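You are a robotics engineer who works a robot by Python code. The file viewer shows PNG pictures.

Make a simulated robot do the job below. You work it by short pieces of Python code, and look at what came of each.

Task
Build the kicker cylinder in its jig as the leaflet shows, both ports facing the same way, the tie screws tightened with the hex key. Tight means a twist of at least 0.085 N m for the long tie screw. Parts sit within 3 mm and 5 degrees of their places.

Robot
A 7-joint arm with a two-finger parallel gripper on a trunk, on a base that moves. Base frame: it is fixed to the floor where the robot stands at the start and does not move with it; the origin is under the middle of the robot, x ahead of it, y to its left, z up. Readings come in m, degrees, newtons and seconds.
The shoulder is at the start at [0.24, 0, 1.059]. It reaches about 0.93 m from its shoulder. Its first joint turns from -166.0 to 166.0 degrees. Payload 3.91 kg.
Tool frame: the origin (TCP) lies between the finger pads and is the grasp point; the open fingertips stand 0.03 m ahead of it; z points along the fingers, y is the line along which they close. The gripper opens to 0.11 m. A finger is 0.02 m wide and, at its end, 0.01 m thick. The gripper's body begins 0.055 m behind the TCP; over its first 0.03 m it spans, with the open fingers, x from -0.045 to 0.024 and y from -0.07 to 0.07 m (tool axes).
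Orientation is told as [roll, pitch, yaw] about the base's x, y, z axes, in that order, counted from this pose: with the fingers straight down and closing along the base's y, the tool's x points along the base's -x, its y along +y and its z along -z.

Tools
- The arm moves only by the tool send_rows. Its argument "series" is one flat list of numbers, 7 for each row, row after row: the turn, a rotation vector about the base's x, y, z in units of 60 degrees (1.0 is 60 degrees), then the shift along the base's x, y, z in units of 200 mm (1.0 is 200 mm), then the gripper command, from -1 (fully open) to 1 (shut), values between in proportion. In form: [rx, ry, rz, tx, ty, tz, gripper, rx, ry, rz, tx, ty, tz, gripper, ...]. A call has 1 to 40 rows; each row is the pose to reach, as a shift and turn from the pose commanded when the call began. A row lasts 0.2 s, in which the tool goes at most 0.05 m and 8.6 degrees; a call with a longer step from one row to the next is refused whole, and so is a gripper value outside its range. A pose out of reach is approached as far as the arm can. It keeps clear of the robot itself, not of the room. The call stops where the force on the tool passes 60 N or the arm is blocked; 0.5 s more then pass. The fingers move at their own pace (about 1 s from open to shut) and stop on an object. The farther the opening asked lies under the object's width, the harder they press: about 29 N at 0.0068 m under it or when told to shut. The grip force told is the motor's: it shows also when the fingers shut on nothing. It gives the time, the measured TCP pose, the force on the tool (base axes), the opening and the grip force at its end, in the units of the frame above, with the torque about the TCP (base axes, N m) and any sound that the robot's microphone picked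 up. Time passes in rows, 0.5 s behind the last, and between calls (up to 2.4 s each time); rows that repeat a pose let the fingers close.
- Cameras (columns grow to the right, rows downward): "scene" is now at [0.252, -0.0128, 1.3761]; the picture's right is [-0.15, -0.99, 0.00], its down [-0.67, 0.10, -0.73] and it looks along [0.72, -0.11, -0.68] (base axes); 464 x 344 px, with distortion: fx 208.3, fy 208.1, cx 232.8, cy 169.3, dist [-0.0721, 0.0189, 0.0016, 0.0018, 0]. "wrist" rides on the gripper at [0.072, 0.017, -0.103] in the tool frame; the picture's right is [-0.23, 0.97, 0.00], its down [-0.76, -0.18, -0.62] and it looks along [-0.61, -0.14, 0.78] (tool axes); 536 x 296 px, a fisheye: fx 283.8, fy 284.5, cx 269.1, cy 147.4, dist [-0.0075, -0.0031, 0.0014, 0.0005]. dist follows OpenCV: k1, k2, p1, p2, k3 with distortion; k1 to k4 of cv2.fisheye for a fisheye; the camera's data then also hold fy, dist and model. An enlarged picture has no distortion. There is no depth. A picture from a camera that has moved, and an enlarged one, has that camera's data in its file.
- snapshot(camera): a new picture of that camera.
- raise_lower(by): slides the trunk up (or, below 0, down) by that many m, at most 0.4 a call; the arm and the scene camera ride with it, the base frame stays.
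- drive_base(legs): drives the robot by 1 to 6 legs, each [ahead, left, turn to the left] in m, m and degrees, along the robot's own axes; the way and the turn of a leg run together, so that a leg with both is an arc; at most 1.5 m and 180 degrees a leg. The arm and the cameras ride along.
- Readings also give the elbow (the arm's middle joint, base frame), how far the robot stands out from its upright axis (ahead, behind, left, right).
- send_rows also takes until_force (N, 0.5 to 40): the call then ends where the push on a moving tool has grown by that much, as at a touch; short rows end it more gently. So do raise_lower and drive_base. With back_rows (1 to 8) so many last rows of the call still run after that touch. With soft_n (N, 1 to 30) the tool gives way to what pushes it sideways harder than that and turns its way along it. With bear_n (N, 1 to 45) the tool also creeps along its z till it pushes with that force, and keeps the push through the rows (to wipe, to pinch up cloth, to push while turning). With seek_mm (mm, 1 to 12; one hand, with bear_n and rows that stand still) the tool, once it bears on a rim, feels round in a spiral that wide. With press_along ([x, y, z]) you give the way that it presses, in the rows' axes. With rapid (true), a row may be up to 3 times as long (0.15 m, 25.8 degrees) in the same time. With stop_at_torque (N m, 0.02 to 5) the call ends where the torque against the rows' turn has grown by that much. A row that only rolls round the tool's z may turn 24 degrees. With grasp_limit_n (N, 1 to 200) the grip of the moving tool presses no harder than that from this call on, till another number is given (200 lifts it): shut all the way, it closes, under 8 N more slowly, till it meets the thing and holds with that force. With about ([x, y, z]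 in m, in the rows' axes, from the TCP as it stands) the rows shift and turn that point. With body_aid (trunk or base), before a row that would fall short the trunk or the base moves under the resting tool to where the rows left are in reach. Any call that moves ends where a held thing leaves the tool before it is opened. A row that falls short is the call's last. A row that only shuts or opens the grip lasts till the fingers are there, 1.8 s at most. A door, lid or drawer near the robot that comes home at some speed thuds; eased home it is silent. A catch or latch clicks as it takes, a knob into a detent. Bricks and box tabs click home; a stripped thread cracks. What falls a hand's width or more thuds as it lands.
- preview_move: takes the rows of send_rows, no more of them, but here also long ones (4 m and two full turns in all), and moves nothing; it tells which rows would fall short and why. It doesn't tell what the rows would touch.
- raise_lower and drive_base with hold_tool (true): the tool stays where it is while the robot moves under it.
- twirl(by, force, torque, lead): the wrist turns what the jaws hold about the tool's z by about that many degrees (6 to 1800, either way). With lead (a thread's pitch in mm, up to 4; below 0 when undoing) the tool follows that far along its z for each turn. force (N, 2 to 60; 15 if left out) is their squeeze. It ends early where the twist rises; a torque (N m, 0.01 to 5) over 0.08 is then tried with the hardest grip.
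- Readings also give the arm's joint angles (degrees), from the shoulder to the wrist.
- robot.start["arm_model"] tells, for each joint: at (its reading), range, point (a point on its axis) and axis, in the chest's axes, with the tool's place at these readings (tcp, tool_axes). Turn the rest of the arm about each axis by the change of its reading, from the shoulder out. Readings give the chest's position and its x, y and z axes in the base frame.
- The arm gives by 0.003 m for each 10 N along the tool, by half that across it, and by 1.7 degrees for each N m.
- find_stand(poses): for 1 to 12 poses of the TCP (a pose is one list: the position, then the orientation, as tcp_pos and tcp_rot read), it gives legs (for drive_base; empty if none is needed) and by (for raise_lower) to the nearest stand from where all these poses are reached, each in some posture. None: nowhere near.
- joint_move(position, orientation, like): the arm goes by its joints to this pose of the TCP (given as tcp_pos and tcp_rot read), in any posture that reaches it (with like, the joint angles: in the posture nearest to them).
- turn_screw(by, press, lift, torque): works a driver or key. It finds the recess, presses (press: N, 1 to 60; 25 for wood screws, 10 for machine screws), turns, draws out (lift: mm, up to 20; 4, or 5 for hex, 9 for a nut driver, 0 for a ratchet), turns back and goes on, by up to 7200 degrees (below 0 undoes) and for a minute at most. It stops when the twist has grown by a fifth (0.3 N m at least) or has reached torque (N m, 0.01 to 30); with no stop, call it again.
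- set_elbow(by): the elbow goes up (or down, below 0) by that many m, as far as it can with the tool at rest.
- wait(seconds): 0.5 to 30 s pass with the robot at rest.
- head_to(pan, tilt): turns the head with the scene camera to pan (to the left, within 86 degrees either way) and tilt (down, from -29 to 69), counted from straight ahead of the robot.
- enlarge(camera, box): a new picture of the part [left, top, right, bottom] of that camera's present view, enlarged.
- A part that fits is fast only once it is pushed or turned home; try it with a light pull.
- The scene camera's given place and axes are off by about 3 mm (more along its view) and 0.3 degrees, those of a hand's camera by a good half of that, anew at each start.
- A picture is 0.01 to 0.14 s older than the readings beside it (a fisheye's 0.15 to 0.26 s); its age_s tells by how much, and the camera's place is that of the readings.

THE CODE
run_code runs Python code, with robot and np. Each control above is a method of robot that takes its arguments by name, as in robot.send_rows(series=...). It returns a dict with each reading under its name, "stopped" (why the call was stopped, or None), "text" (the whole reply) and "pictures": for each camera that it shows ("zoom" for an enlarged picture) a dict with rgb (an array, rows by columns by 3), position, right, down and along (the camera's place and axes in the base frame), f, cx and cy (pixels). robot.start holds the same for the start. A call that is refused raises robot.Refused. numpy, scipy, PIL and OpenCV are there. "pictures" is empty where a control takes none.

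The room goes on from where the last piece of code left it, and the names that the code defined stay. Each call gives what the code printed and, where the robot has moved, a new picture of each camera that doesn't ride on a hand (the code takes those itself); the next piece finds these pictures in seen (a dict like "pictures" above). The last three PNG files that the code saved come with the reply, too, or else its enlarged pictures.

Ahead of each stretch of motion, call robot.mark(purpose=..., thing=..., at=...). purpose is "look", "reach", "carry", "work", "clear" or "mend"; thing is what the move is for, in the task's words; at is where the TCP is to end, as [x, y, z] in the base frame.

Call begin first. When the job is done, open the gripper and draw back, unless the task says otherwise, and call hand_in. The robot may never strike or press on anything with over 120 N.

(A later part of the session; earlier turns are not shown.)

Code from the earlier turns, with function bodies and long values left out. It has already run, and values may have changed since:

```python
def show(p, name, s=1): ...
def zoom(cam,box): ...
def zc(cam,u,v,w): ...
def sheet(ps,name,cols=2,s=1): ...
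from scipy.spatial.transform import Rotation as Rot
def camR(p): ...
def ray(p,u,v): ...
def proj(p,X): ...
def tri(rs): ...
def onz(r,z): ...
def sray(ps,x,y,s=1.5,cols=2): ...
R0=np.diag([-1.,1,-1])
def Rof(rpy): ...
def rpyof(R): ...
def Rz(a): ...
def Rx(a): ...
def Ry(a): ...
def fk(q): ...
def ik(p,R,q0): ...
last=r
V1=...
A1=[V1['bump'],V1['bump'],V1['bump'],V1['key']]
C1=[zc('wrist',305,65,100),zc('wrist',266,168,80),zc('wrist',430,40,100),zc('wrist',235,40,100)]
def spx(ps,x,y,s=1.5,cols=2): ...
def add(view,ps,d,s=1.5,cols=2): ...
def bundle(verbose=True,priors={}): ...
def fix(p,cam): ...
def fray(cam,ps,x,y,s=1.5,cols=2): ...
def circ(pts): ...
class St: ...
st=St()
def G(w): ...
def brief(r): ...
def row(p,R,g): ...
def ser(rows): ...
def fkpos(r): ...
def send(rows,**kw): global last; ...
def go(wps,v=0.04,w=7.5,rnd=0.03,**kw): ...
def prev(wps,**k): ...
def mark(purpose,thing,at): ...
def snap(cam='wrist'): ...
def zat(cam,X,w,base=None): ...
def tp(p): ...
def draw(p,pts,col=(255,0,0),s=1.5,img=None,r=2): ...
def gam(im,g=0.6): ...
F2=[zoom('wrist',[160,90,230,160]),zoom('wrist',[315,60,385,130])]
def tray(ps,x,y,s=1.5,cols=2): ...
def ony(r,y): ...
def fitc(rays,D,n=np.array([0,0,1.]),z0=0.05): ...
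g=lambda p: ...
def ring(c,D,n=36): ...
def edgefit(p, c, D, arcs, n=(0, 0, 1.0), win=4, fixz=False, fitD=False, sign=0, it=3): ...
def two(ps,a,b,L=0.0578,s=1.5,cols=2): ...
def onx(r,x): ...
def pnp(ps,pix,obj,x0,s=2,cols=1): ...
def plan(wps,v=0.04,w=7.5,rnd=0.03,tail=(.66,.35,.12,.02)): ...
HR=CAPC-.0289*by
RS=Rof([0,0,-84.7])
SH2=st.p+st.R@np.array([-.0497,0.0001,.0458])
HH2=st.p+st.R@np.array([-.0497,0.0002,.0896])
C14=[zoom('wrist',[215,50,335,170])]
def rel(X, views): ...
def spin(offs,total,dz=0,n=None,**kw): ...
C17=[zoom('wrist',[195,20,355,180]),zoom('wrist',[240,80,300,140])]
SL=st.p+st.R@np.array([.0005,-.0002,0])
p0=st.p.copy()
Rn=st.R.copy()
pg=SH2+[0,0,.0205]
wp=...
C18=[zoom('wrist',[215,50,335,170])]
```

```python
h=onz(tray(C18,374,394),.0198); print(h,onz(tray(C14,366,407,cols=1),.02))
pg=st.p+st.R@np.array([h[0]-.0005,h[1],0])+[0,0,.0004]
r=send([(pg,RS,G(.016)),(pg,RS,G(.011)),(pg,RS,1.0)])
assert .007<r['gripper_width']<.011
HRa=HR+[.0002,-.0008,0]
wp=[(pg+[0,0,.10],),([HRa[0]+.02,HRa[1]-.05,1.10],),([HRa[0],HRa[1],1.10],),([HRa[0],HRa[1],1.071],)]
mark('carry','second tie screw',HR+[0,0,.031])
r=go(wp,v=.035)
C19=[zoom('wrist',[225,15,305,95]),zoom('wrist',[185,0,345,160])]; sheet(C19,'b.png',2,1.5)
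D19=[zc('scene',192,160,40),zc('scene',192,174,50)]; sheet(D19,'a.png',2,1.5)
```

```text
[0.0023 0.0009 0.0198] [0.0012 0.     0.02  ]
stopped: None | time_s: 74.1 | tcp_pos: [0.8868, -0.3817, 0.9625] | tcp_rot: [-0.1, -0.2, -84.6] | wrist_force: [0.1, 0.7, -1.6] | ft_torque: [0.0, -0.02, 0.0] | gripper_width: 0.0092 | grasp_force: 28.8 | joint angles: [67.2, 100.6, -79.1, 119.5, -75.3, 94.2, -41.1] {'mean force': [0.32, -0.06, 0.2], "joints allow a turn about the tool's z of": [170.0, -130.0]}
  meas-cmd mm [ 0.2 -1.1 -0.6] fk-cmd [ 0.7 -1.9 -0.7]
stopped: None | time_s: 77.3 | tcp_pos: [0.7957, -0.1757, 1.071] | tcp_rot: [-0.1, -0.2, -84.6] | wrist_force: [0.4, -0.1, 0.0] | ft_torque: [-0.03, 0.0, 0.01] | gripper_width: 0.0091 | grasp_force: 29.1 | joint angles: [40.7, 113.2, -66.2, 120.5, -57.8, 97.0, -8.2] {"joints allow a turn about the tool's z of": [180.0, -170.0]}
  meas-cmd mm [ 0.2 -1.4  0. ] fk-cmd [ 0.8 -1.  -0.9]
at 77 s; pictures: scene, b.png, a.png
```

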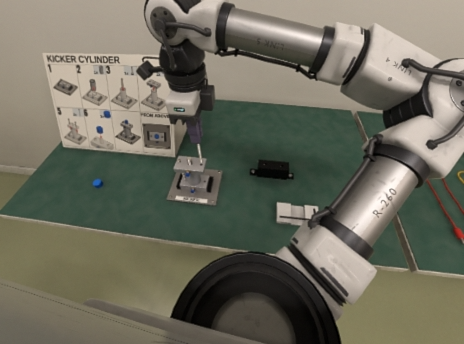

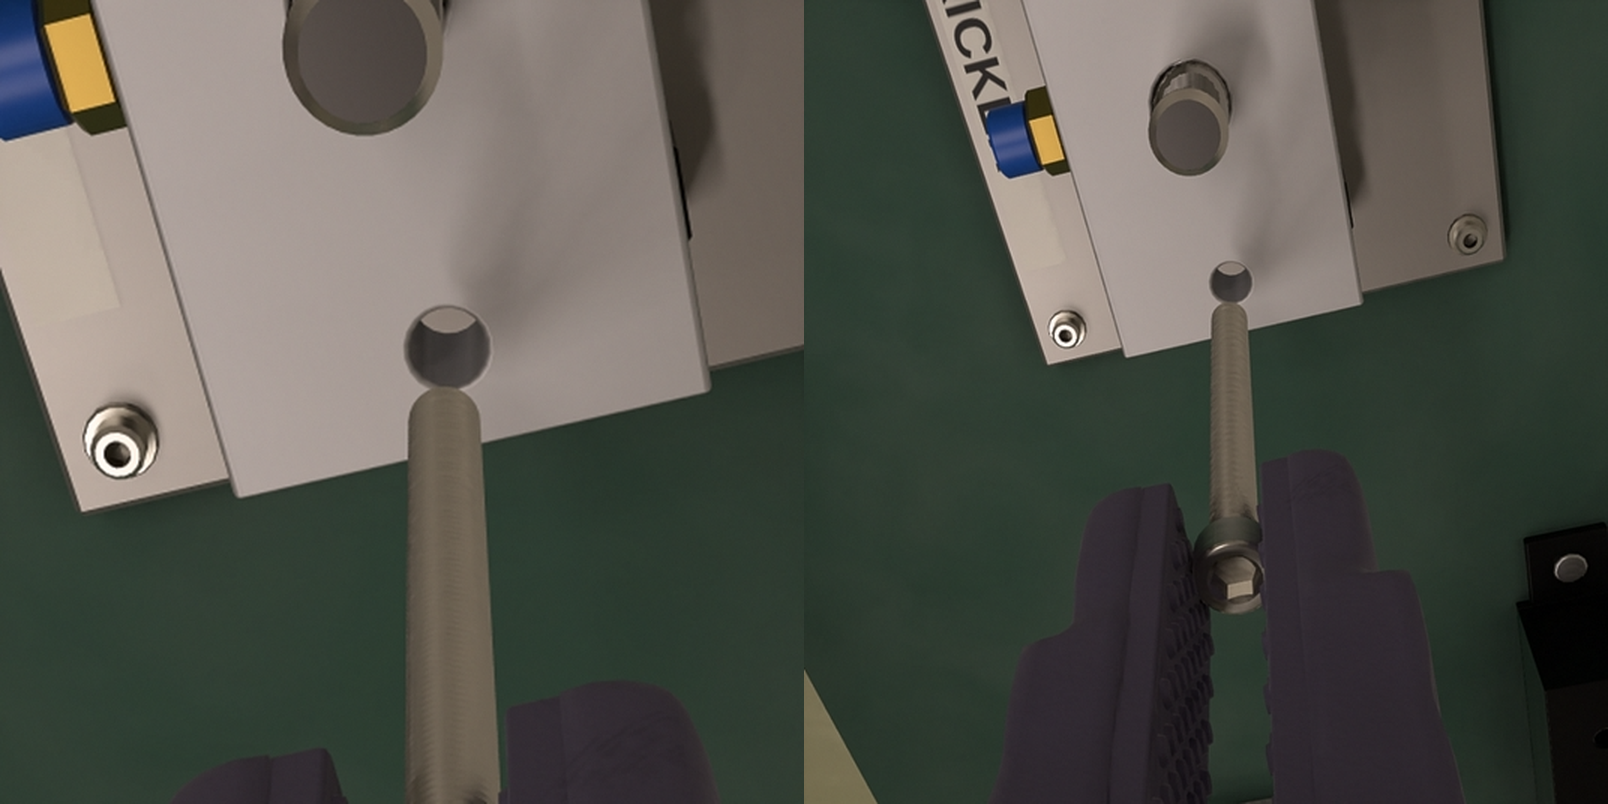

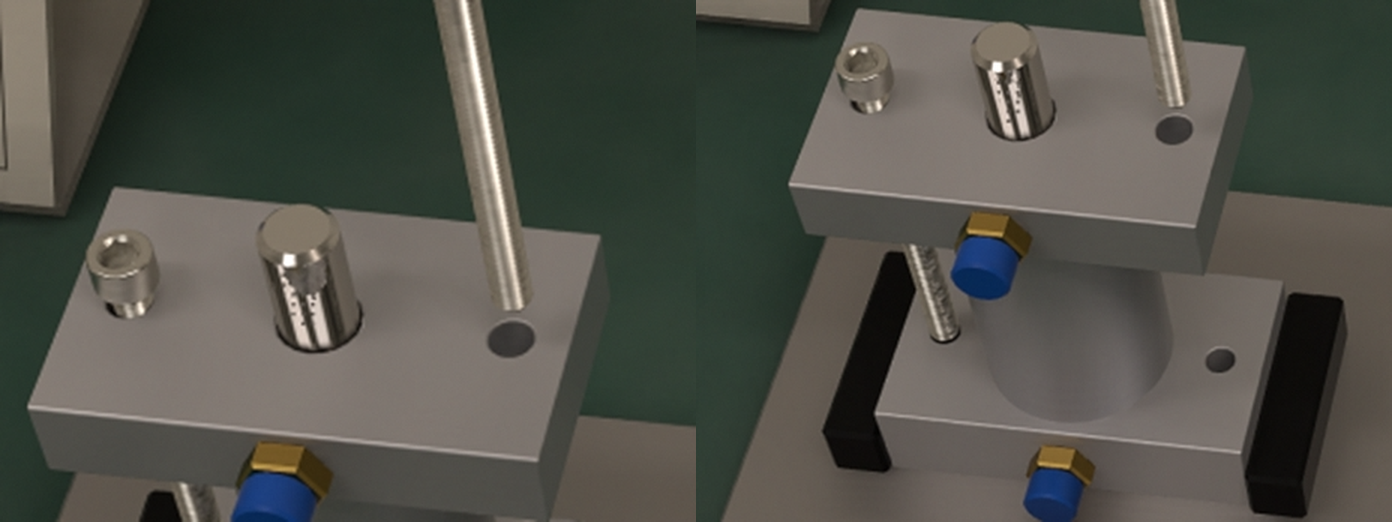

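```python
print('tip-hole',rel(HR,[(fray('w',C19,448,348),fray('w',C19,444.5,422)),(fray('s',D19,511,338),fray('s',D19,512,295))]))
e,a=two(C19,(237,498),(712,391),L=.0435); print(e,a)
print('hole',onz(tray(C19,448,348),.116),'tip',onz(tray(C19,444.5,422),.1055),'head',onz(tray(C19,1234,579),.02))
print('cap',[onz(fray('s',D19,*a),z) for a,z in[((1174.5,129),.9548),((1220,359.5),.8798)]])
```

```text
tip-hole (array([-0.0008, -0.002 ,  0.0114]), [0.24, 0.24])
[-0.0079  0.0003  0.1177] -0.2858997183935528
hole [0.0015 0.0003 0.116 ] tip [-0.001  -0.0006  0.1055] head [0.     0.0001 0.02  ]
cap [array([ 0.7948, -0.1727,  0.9548]), array([ 0.7954, -0.173 ,  0.8798])]
at 77 s; pictures: none, as the robot has not moved
```

```python
tipT=np.array([-.001,-.0006,.1055]); tip=st.p+st.R@tipT+[.0009,.0021,0]
R2=Ry(-0.45)@RS; pt=tip-R2@tipT
mark('carry','second tie screw',pt-[0,0,.0865])
rows=[(pt-[0,0,d],R2,1.0) for d in [.003,.006,.008,.010,.012,.015,.019]+list(np.arange(.024,.080,.005))+[.082,.084,.0855,.0865]]
r=send(rows,until_force=4)
C20=[zoom('wrist',[195,20,355,180]),zoom('wrist',[240,80,300,140])]; sheet([gam(p['rgb']) for p in C20],'b.png',2,1.5)
D20=[zc('scene',205,180,24),zc('scene',192,174,50)]; sheet(D20,'a.png',2,1.5)
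```

```text
stopped: stopped in row 23: the force on the tool changed by as much as was asked; the commanded pose now lies on the row's line, as far along as the tool got | time_s: 82.5 | tcp_pos: [0.7957, -0.1739, 0.9854] | tcp_rot: [0.3, 0.0, -84.6] | wrist_force: [0.5, 0.2, 1.2] | ft_torque: [-0.02, 0.03, -0.01] | gripper_width: 0.0091 | grasp_force: 28.8 | joint angles: [40.4, 108.5, -75.9, 127.6, -67.2, 89.4, -5.5] {"joints allow a turn about the tool's z of": [180.0, -170.0], 'stopped in row 23': "the force on the tool changed by as much as was asked; the commanded pose now lies on the row's line, as far along as the tool got"}
  (command re-read from the measured pose)
at 83 s; pictures: scene, b.png, a.png
```

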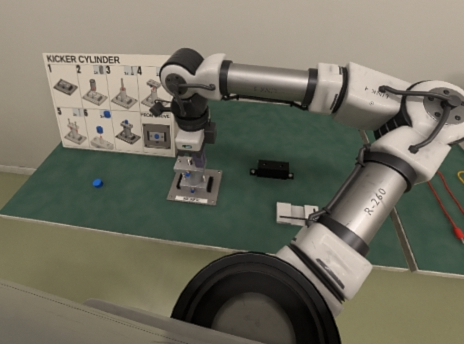

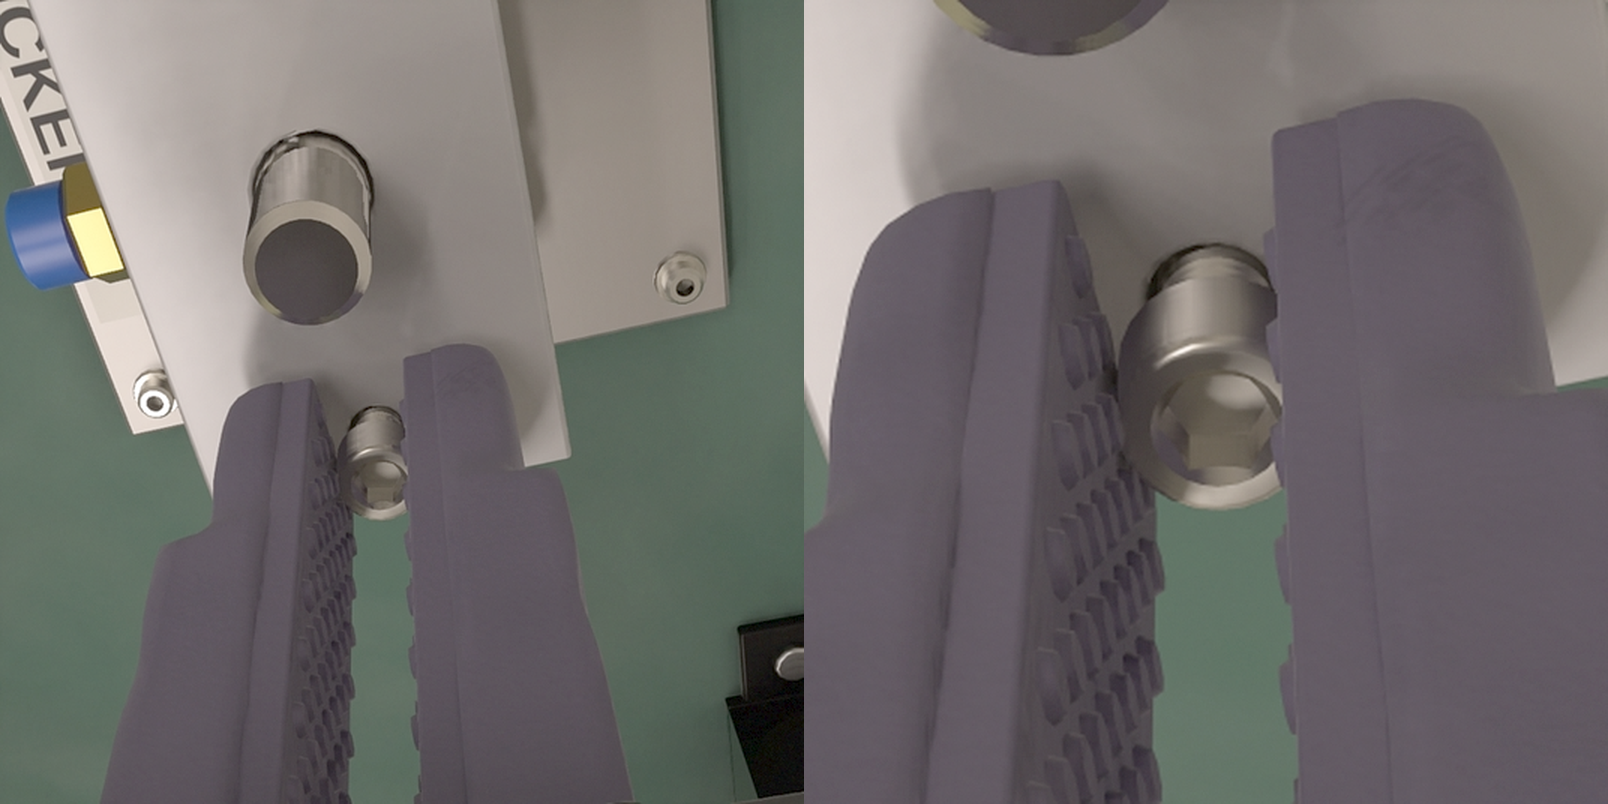

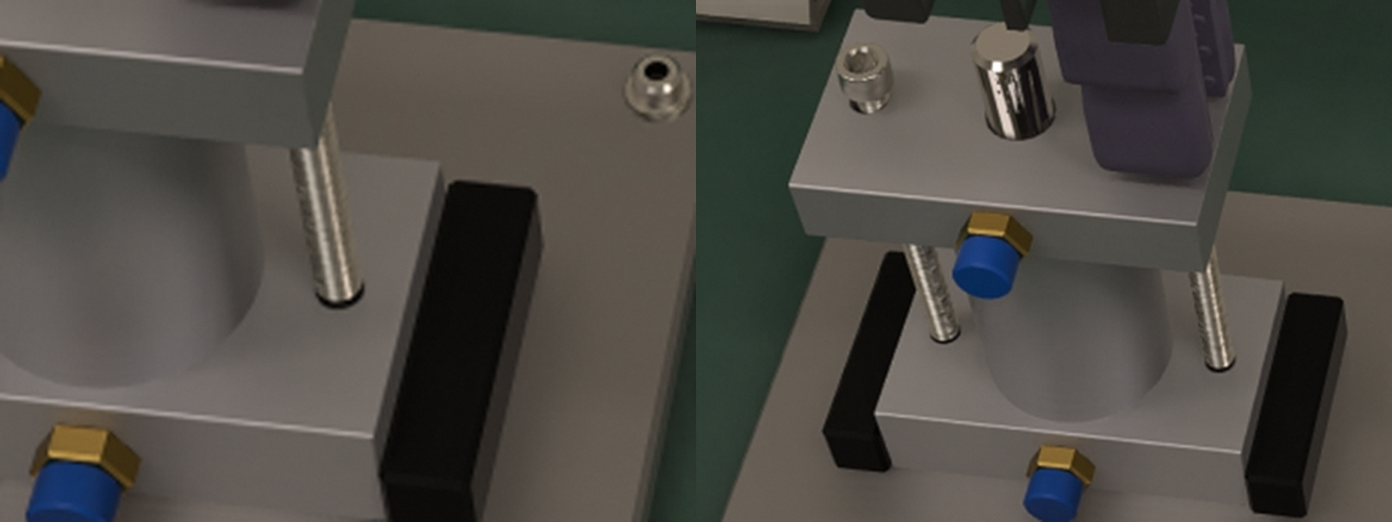

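```python
st.p=np.array([pt[0],pt[1],0.9857])
offs=np.array([-.0003,0,.022]); c=st.p+st.R@offs; rows=[]; Rs_=st.R.copy(); n=20
for k in range(1,n+1):
    Rk=Rz(-160*k/n)@Rs_; rows.append((c-Rk@offs+[0,0,-.0007-.0004*k/n],Rk,1.0))
SR=c.copy(); print(SR)
mark('work','second tie screw',st.p)
r=send(rows,stop_at_torque=0.12)
D21=[zc('scene',205,180,24),zc('scene',192,174,50),zc('scene',298,214,52),zc('scene',310,214,24)]; sheet([D21[0],D21[1],gam(D21[2]['rgb']),gam(D21[3]['rgb'])],'a.png',2,1.5)
sheet([gam(V1['key']['rgb'],.5),gam(C1[3]['rgb'],.5)],'b.png',2,1.8)
```

```text
[ 0.7957 -0.1725  0.9637]
stopped: None | time_s: 86.9 | tcp_pos: [0.797, -0.1761, 0.9867] | tcp_rot: [0.5, 0.5, 115.1] | wrist_force: [0.4, -6.8, 0.7] | ft_torque: [-0.13, 0.01, 0.03] | gripper_width: 0.0088 | grasp_force: 28.7 | joint angles: [41.1, 112.1, -77.7, 127.1, -64.9, 86.7, 152.8] {"joints allow a turn about the tool's z of": [20.0, -330.0]}
  meas-cmd mm [ 1.  -3.4  2.1] fk-cmd [ 1.2 -3.   1.1]
at 87 s; pictures: scene, a.png, b.png
```

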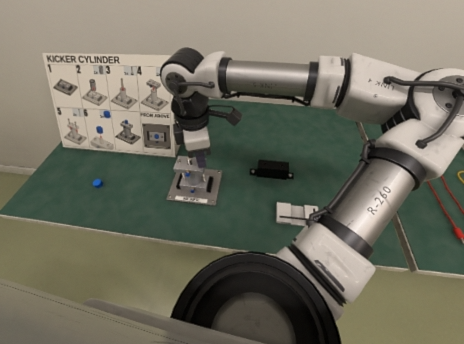

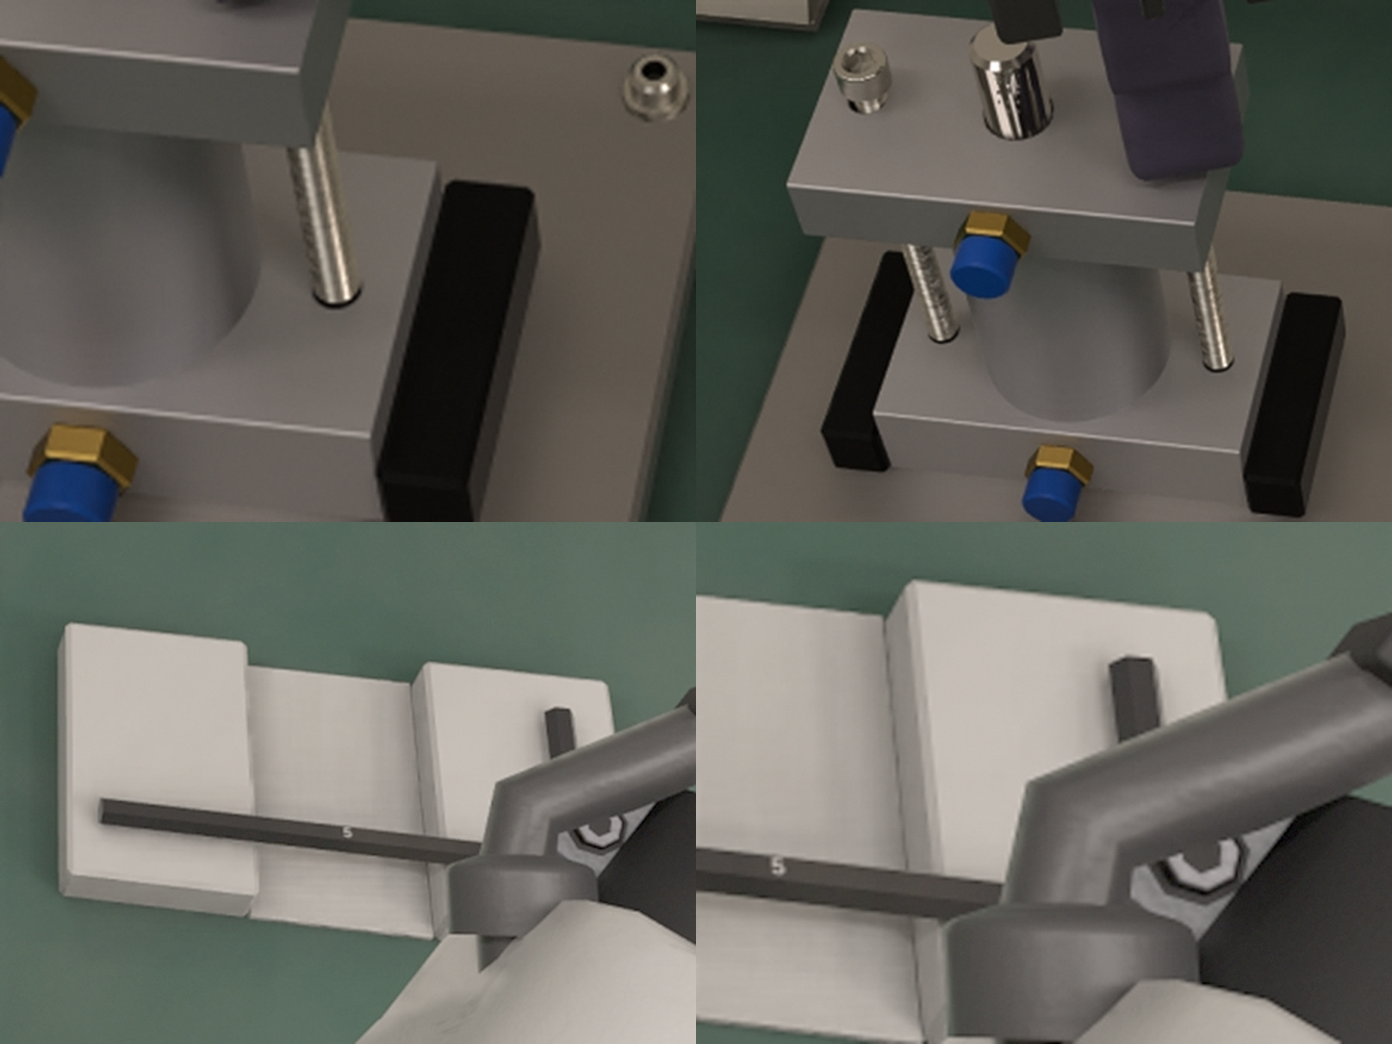

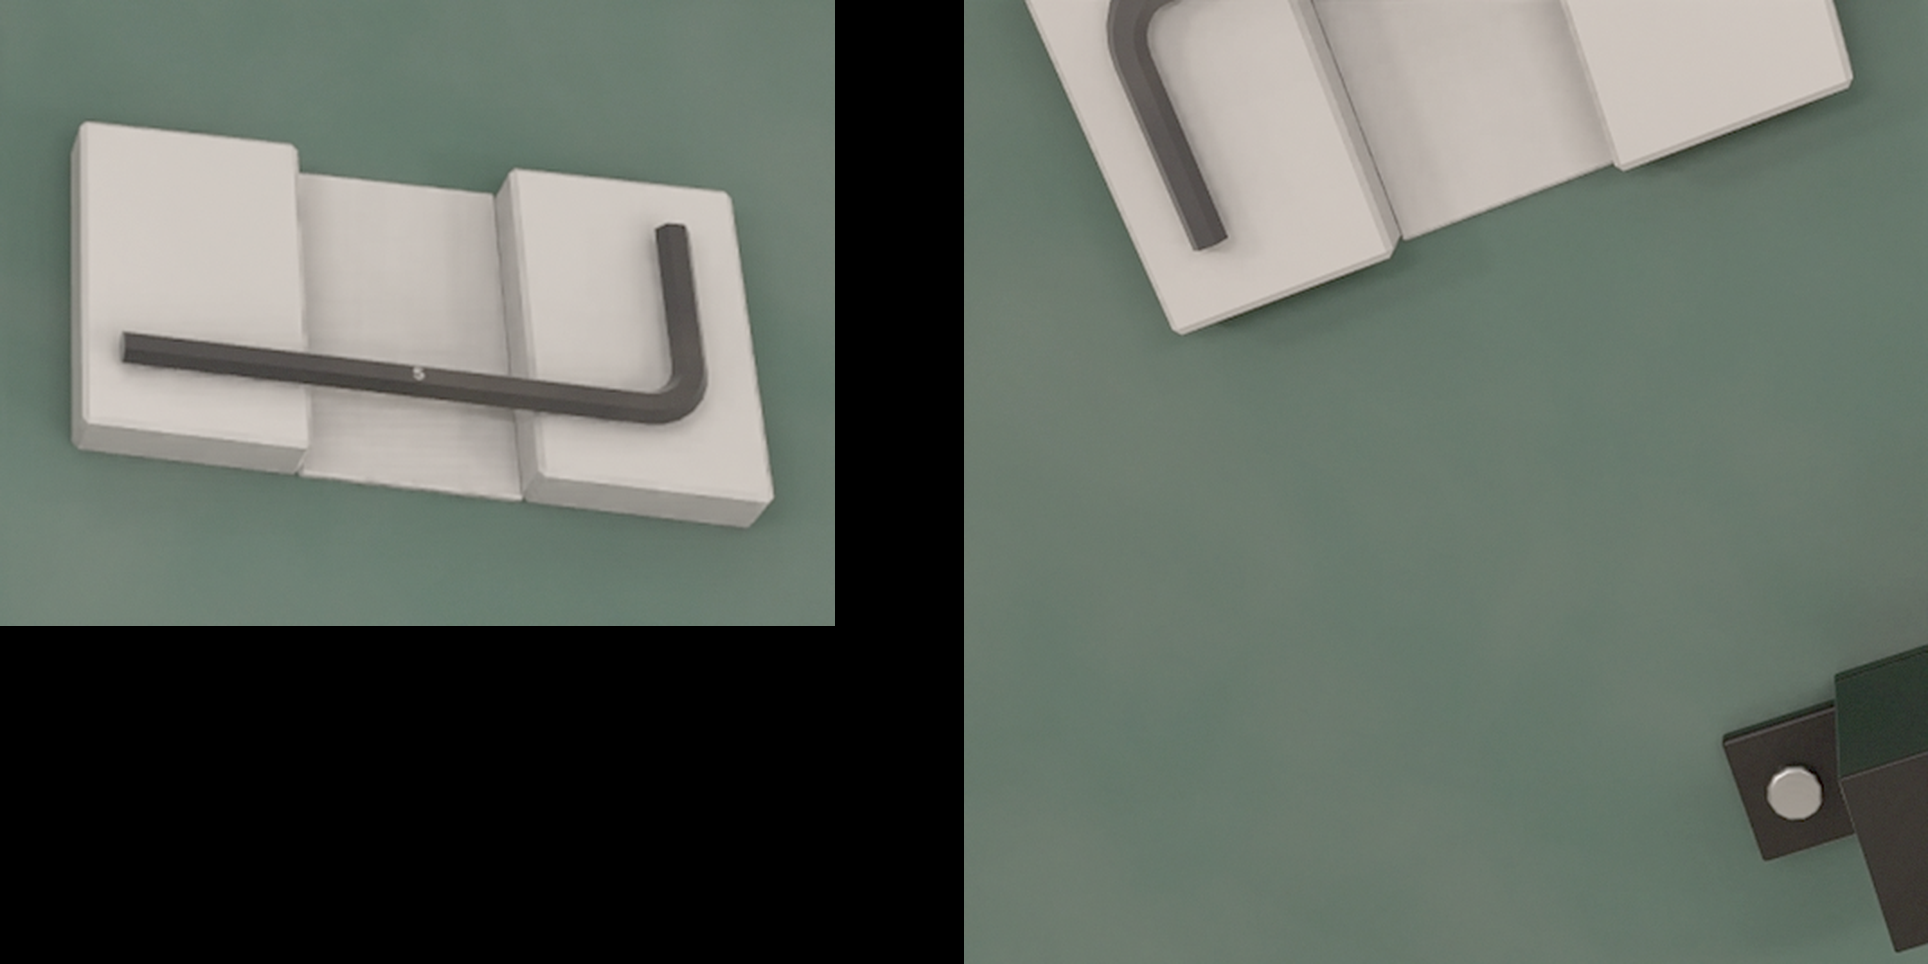

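```python
BA=5.5; RB=Rz(BA)
Rk1=RB@Rx(45)@Rz(-90)@R0; Rk2=RB@Rx(-45)@Rz(-90)@R0
kz=0.866
kt,km,kb=[onz(fray('s',A1,*a),kz) for a in[(798,811),(1044,838),(1230,860)]]; print(kt,km,kb)
gapL=(onz(fray('s',A1,943,644),.8635)*.25+onz(fray('s',A1,952,896),.8635)*.75); gapR=(onz(fray('s',A1,1124,664),.8635)*.25+onz(fray('s',A1,1143,919),.8635)*.75); print(gapL,gapR)
BT=np.array([-.01,0,.0294])
Bw=km+RB@[0,-.005,0]; Bw[2]=0.8555
pk=Bw-Rk1@BT; print(pk)
p0=st.p.copy(); Rn=st.R.copy()
mark('clear','second tie screw',p0+[0,0,.05])
send([(p0+[0,-.001,.001],Rn,G(.02))])
wp=[(p0+[0,0,.055],Rn),([0.78,-0.32,1.04],Rof([0,0,-155])),(pk+[0,0,.09],Rk1,G(.026)),(pk+[0,0,.025],Rk1,G(.026))]
prev(wp,w=8)
```

```text
[ 0.7401 -0.3912  0.866 ] [ 0.7449 -0.4387  0.866 ] [ 0.7481 -0.4742  0.866 ]
[ 0.7439 -0.4211  0.8635] [ 0.7472 -0.4574  0.8635]
[ 0.7467 -0.4573  0.8834]
stopped: None | time_s: 87.5 | tcp_pos: [0.7973, -0.175, 0.9861] | tcp_rot: [0.4, 0.1, 115.1] | wrist_force: [0.2, 0.1, 0.4] | ft_torque: [0.02, 0.03, -0.02] | gripper_width: 0.0197 | grasp_force: 0.0 | joint angles: [41.3, 112.0, -77.5, 127.1, -64.7, 86.4, 152.8] {"joints allow a turn about the tool's z of": [20.0, -330.0]}
  meas-cmd mm [ 1.3 -1.3  0.5] fk-cmd [ 0.9 -0.8  0.9]
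29 every row is in reach
at 88 s; pictures: scene
```

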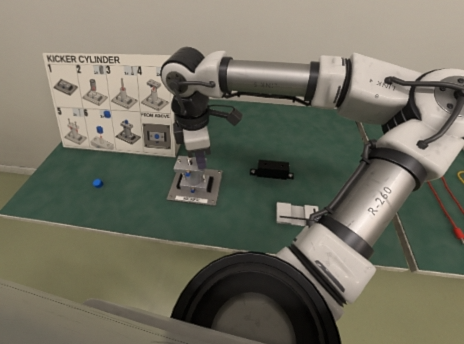

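```python
mark('reach','hex key',pk)
r=go(wp,w=8); print(r['elbow'])
W22=snap(); C22=[zoom('wrist',[160,0,380,220]),zoom('wrist',[210,60,330,180])]; sheet([gam(p['rgb'],.8) for p in C22],'b.png',2,1.5)
D22=[zc('scene',298,214,60),zc('scene',192,172,50)]; sheet(D22,'a.png',2,1.5)
```

```text
stopped: None | time_s: 93.5 | tcp_pos: [0.7475, -0.4583, 0.9085] | tcp_rot: [0.1, 45.1, -84.4] | wrist_force: [0.1, 0.5, -0.6] | ft_torque: [-0.03, -0.01, -0.03] | gripper_width: 0.0258 | grasp_force: 0.0 | joint angles: [104.0, 64.3, -77.1, 127.3, -59.8, 99.4, -64.0] {"joints allow a turn about the tool's z of": [190.0, -110.0]}
  meas-cmd mm [ 0.8 -1.   0.1] fk-cmd [ 1.3 -0.4  0.2]
[0.4352, -0.6717, 0.9128]
at 94 s; pictures: scene, b.png, a.png
```

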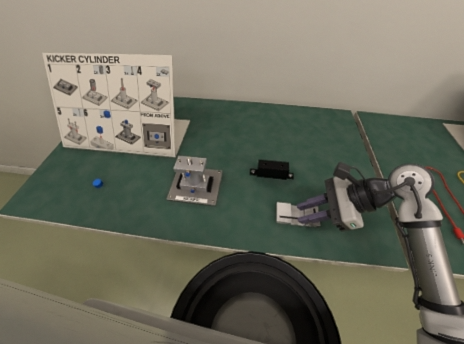

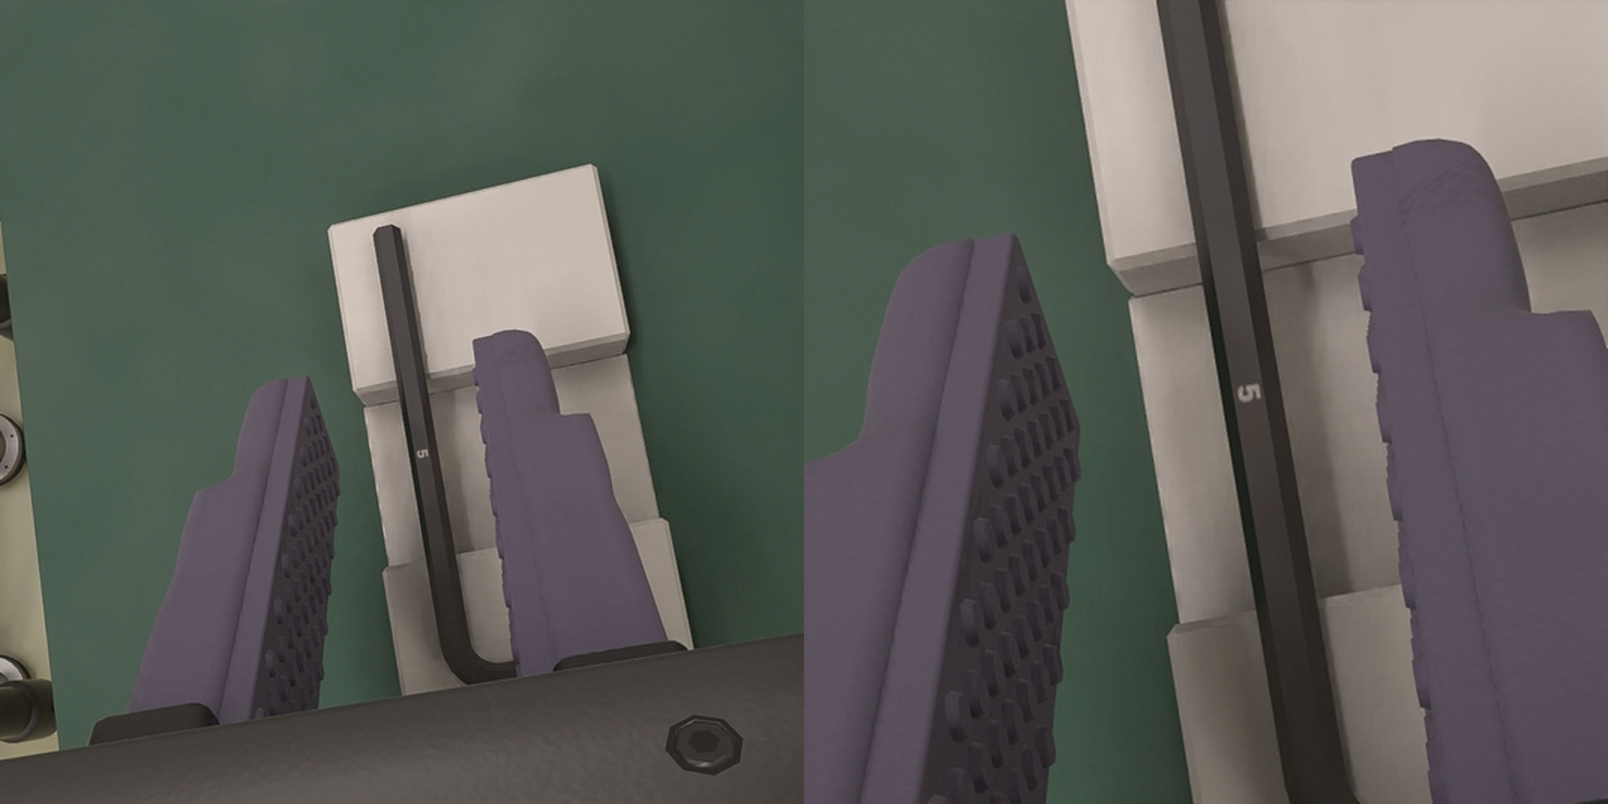

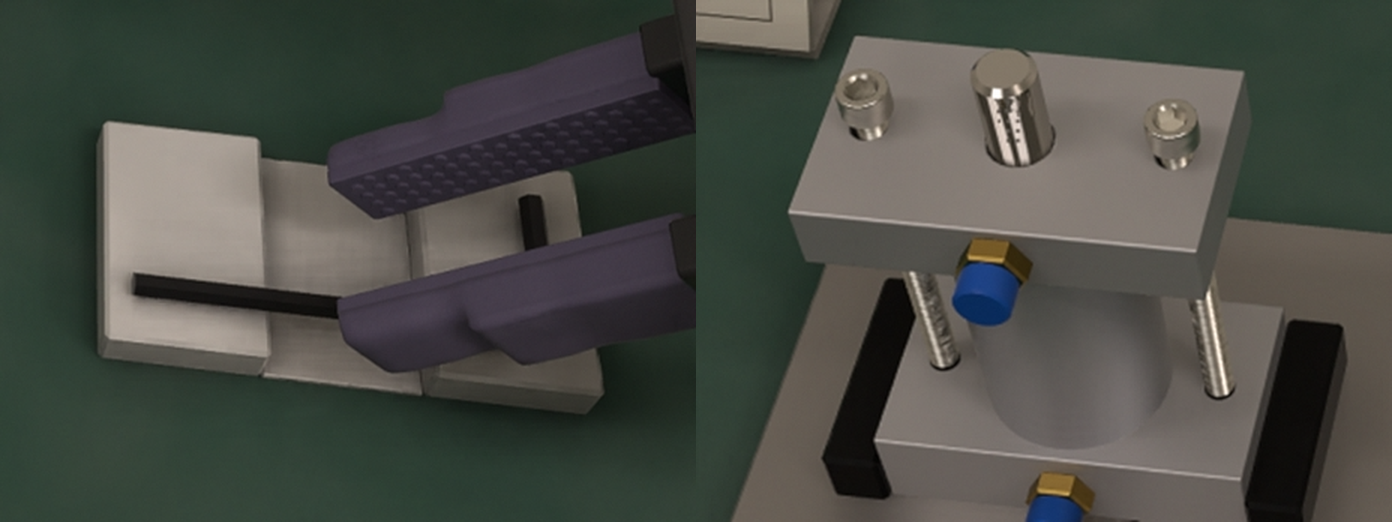

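```python
def cray(ps,x,y,s=1.5,cols=2):
    o,d=tray(ps,x,y,s,cols); return st.p+st.R@o,st.R@d
for n,a,b in[('5',(1249,393),(1044,833)),('BL',(593,165),(766,624)),('FL',(330,228),(766,875)),('gapBL',(628,332),(943,644)),('gapFL',(1112,265),(952,896)),('gapFR',(1175,628),(1143,919)),('gapBR',(665,520),(1124,664)),('floorB',(626,355),(946,667)),('floorF',(1133,300),(950,915))]:
    print(n,*tri([cray(C22,*a),fray('s',A1,*b)]))
for z in(.8655,.867):
    ks=[onz(cray(C22,*a),z) for a in[(387,231),(1189,0),(1245,393),(1310,730)]]; print(ks,np.degrees(np.arctan2(ks[3][0]-ks[0][0],ks[0][1]-ks[3][1])))
print('B now',st.p+st.R@BT)
```

```text
5 [ 0.7455 -0.4397  0.8654] [1.15, 1.15]
BL [ 0.7838 -0.3828  0.8587] [1.3, 1.3]
FL [ 0.7284 -0.3879  0.8579] [1.0, 1.0]
gapBL [ 0.7868 -0.4189  0.86  ] [0.85, 0.85]
gapFL [ 0.7318 -0.4239  0.8586] [1.01, 1.01]
gapFR [ 0.7356 -0.4608  0.858 ] [1.01, 1.01]
gapBR [ 0.7903 -0.4561  0.8598] [1.1, 1.1]
floorB [ 0.7868 -0.4212  0.8517] [0.51, 0.51]
floorF [ 0.732  -0.4254  0.8498] [0.91, 0.91]
[array([ 0.741 , -0.3949,  0.8655]), array([ 0.7418, -0.4015,  0.8655]), array([ 0.7445, -0.4407,  0.8655]), array([ 0.7483, -0.4728,  0.8655])] 5.380040665791979
[array([ 0.7412, -0.3957,  0.867 ]), array([ 0.742 , -0.4021,  0.867 ]), array([ 0.7447, -0.441 ,  0.867 ]), array([ 0.7485, -0.4728,  0.867 ])] 5.380040665791997
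B now [ 0.7454 -0.4437  0.8805]
at 94 s; pictures: none, as the robot has not moved
```

```python
Bw=np.array([0.7451,-0.447,0.8548]); pk=Bw-Rk1@BT; print(pk)
mark('reach','hex key',pk)
r=send(plan([(pk+[0,0,.014],Rk1,G(.02)),(pk,Rk1,G(.016))],v=.005,rnd=.004,tail=(.6,.3)),until_force=4)
assert not r['stopped']
r=send([(pk,Rk1,G(.012)),(pk,Rk1,G(.008)),(pk,Rk1,1.0)])
C23=[zoom('wrist',[160,0,380,220]),zoom('wrist',[210,60,330,180])]; sheet([gam(p['rgb'],.8) for p in C23],'b.png',2,1.5)
D23=[zc('scene',298,214,60)]; sheet(D23,'a.png',1,2); print(r['elbow'])
```

```text
[ 0.7464 -0.4607  0.8827]
stopped: None | time_s: 95.7 | tcp_pos: [0.7478, -0.4605, 0.8836] | tcp_rot: [0.1, 45.1, -84.4] | wrist_force: [-0.3, 0.2, -0.6] | ft_torque: [-0.01, -0.04, -0.02] | gripper_width: 0.0156 | grasp_force: 0.1 | joint angles: [106.0, 63.5, -81.4, 126.7, -62.8, 98.4, -67.4] {"joints allow a turn about the tool's z of": [210.0, -110.0]}
  meas-cmd mm [1.4 0.2 0.9] fk-cmd [ 1.4 -0.6  0. ]
stopped: None | time_s: 96.9 | tcp_pos: [0.7478, -0.4604, 0.8837] | tcp_rot: [0.1, 45.1, -84.4] | wrist_force: [-0.4, -0.6, -0.7] | ft_torque: [0.04, -0.01, -0.01] | gripper_width: 0.0047 | grasp_force: 28.3 | joint angles: [106.0, 63.5, -81.4, 126.7, -62.8, 98.4, -67.4] {'mean force': [0.08, 0.11, -0.03], "joints allow a turn about the tool's z of": [210.0, -110.0]}
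  meas-cmd mm [1.4 0.3 1. ] fk-cmd [ 1.3 -0.6  0. ]
[0.425, -0.6626, 0.9027]
at 97 s; pictures: scene, b.png, a.png
```

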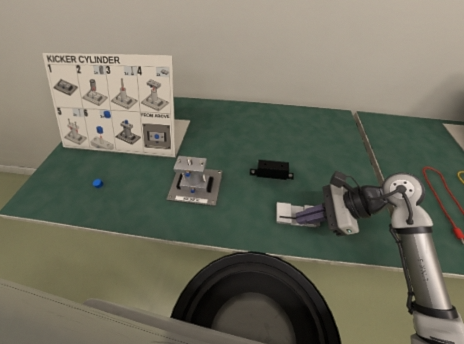

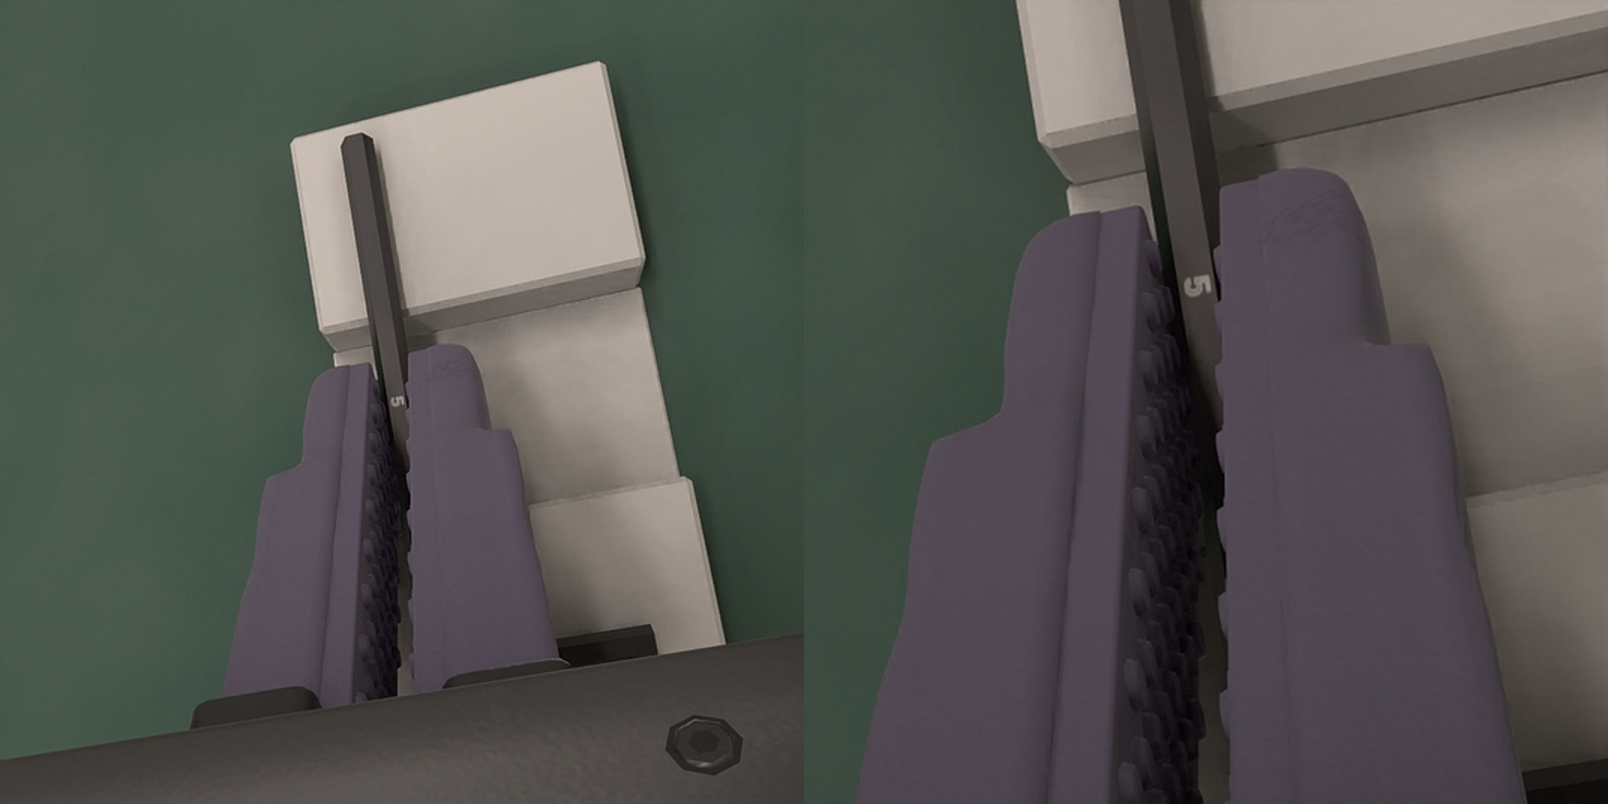

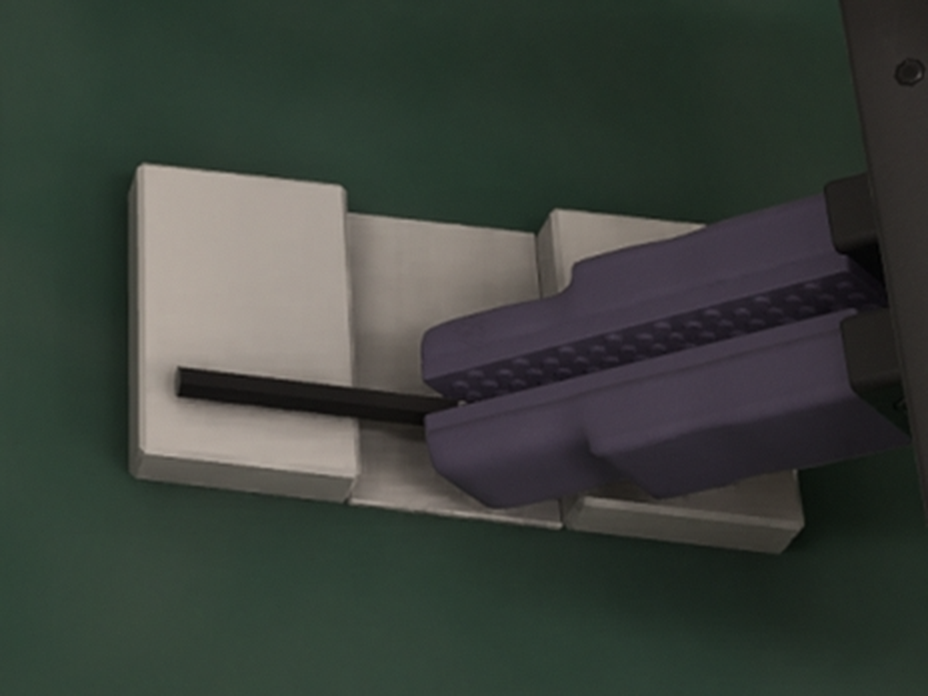

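```python
PK=pk.copy()
KTIP=st.R.T@(onz(cray(C23,357,140),.864)-st.p); KDIR=st.R.T@(RB@[0,1,0]); print(KTIP,KDIR,onz(cray(C23,357,140),.864))
def simq(rows,q,r):
    ca=np.array(r['chest axes']).T; ch=np.array(r['chest position']); q=np.array(q,float); out=[]
    for p,R,_ in rows:
        for it in range(4):
            t,Rr,_=fk(q); e=np.r_[ca.T@(p-ch)-t,Rot.from_matrix(ca.T@R@Rr.T).as_rotvec()]
            Jm=[]
            for i in range(7):
                q2=q.copy();q2[i]+=.01;t2,R2_,_=fk(q2); Jm.append(np.r_[t2-t,Rot.from_matrix(R2_@Rr.T).as_rotvec()]/.01)
            q+=np.linalg.pinv(np.array(Jm).T)@e
        out.append((q.copy(),ch+ca@fk(q)[2][3]))
    return out
ph=HH2+[0,0,.012]-Rk2@KTIP; print(ph)
wp=[(pk+[0,0,.07],Rk1),((pk+ph)/2+[0,0,.10],RB@Rz(-90)@R0),(ph+[0,0,.035],Rk2),(ph,Rk2)]
prev(wp)
for q,e in simq(plan(wp),last['joint angles'],last): print(np.round(q),np.round(e,2))
```

```text
[0.0349 0.0002 0.0613] [0.7071 0.     0.7071] [ 0.7401 -0.393   0.864 ]
[ 0.884  -0.3639  0.9784]
19 every row is in reach
[105.  65. -80. 127. -61.  99. -66.] [ 0.43 -0.67  0.91]
[104.  67. -76. 127. -57.  99. -64.] [ 0.44 -0.68  0.92]
[101.  70. -72. 127. -54.  99. -61.] [ 0.45 -0.69  0.95]
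[ 98.  75. -69. 128. -56.  98. -57.] [ 0.47 -0.7   0.98]
[ 94.  81. -68. 129. -58.  97. -54.] [ 0.49 -0.7   1.01]
[ 90.  86. -66. 129. -60.  98. -50.] [ 0.51 -0.7   1.05]
[ 86.  92. -65. 129. -62.  98. -47.] [ 0.54 -0.7   1.08]
[ 83.  97. -65. 128. -63. 100. -44.] [ 0.56 -0.69  1.12]
[ 79. 102. -66. 127. -65. 101. -41.] [ 0.58 -0.68  1.15]
[ 75. 107. -68. 127. -68. 102. -39.] [ 0.61 -0.66  1.17]
[ 70. 111. -72. 126. -71. 103. -36.] [ 0.63 -0.64  1.2 ]
[ 65. 114. -76. 125. -74. 105. -34.] [ 0.65 -0.62  1.22]
[ 60. 118. -80. 124. -76. 107. -31.] [ 0.67 -0.6   1.23]
[ 54. 121. -86. 122. -79. 109. -29.] [ 0.69 -0.57  1.24]
[ 47. 122. -91. 121. -81. 112. -27.] [ 0.71 -0.54  1.25]
[ 45. 122. -95. 121. -83. 112. -26.] [ 0.72 -0.53  1.24]
[ 44. 121. -96. 121. -84. 111. -25.] [ 0.73 -0.53  1.24]
[ 44. 120. -97. 121. -84. 111. -24.] [ 0.73 -0.53  1.24]
[ 44. 120. -97. 121. -84. 111. -24.] [ 0.73 -0.53  1.24]
at 97 s; pictures: scene
```

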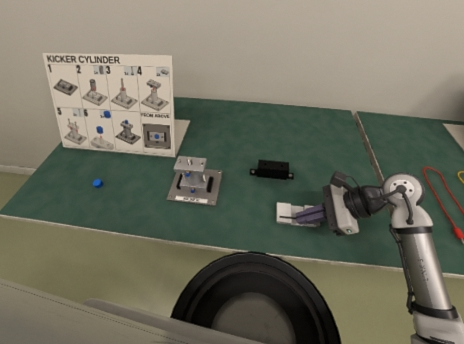

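```python
mark('carry','hex key',ph-[0,0,.049])
r=go(wp); print(r['elbow'])
W24=snap(); C24=[zoom('wrist',[160,0,380,220]),zoom('wrist',[210,0,300,90])]; sheet([gam(p['rgb'],.7) for p in C24],'b.png',2,1.5)
D24=[zc('scene',282,152,40),zc('scene',280,145,80)]; sheet([gam(p['rgb'],.7) for p in D24],'a.png',2,1.5)
```

```text
stopped: None | time_s: 101.0 | tcp_pos: [0.8846, -0.3661, 0.9787] | tcp_rot: [0.3, -45.0, -84.5] | wrist_force: [-0.6, -0.5, 0.2] | ft_torque: [0.0, 0.02, -0.02] | gripper_width: 0.0047 | grasp_force: 28.6 | joint angles: [44.4, 120.2, -96.9, 121.5, -84.7, 110.8, -24.2] {"joints allow a turn about the tool's z of": [190.0, -140.0]}
  meas-cmd mm [ 0.6 -2.2  0.3] fk-cmd [-1.5 -1.5  1. ]
[0.7296, -0.5346, 1.239]
at 101 s; pictures: scene, b.png, a.png
```

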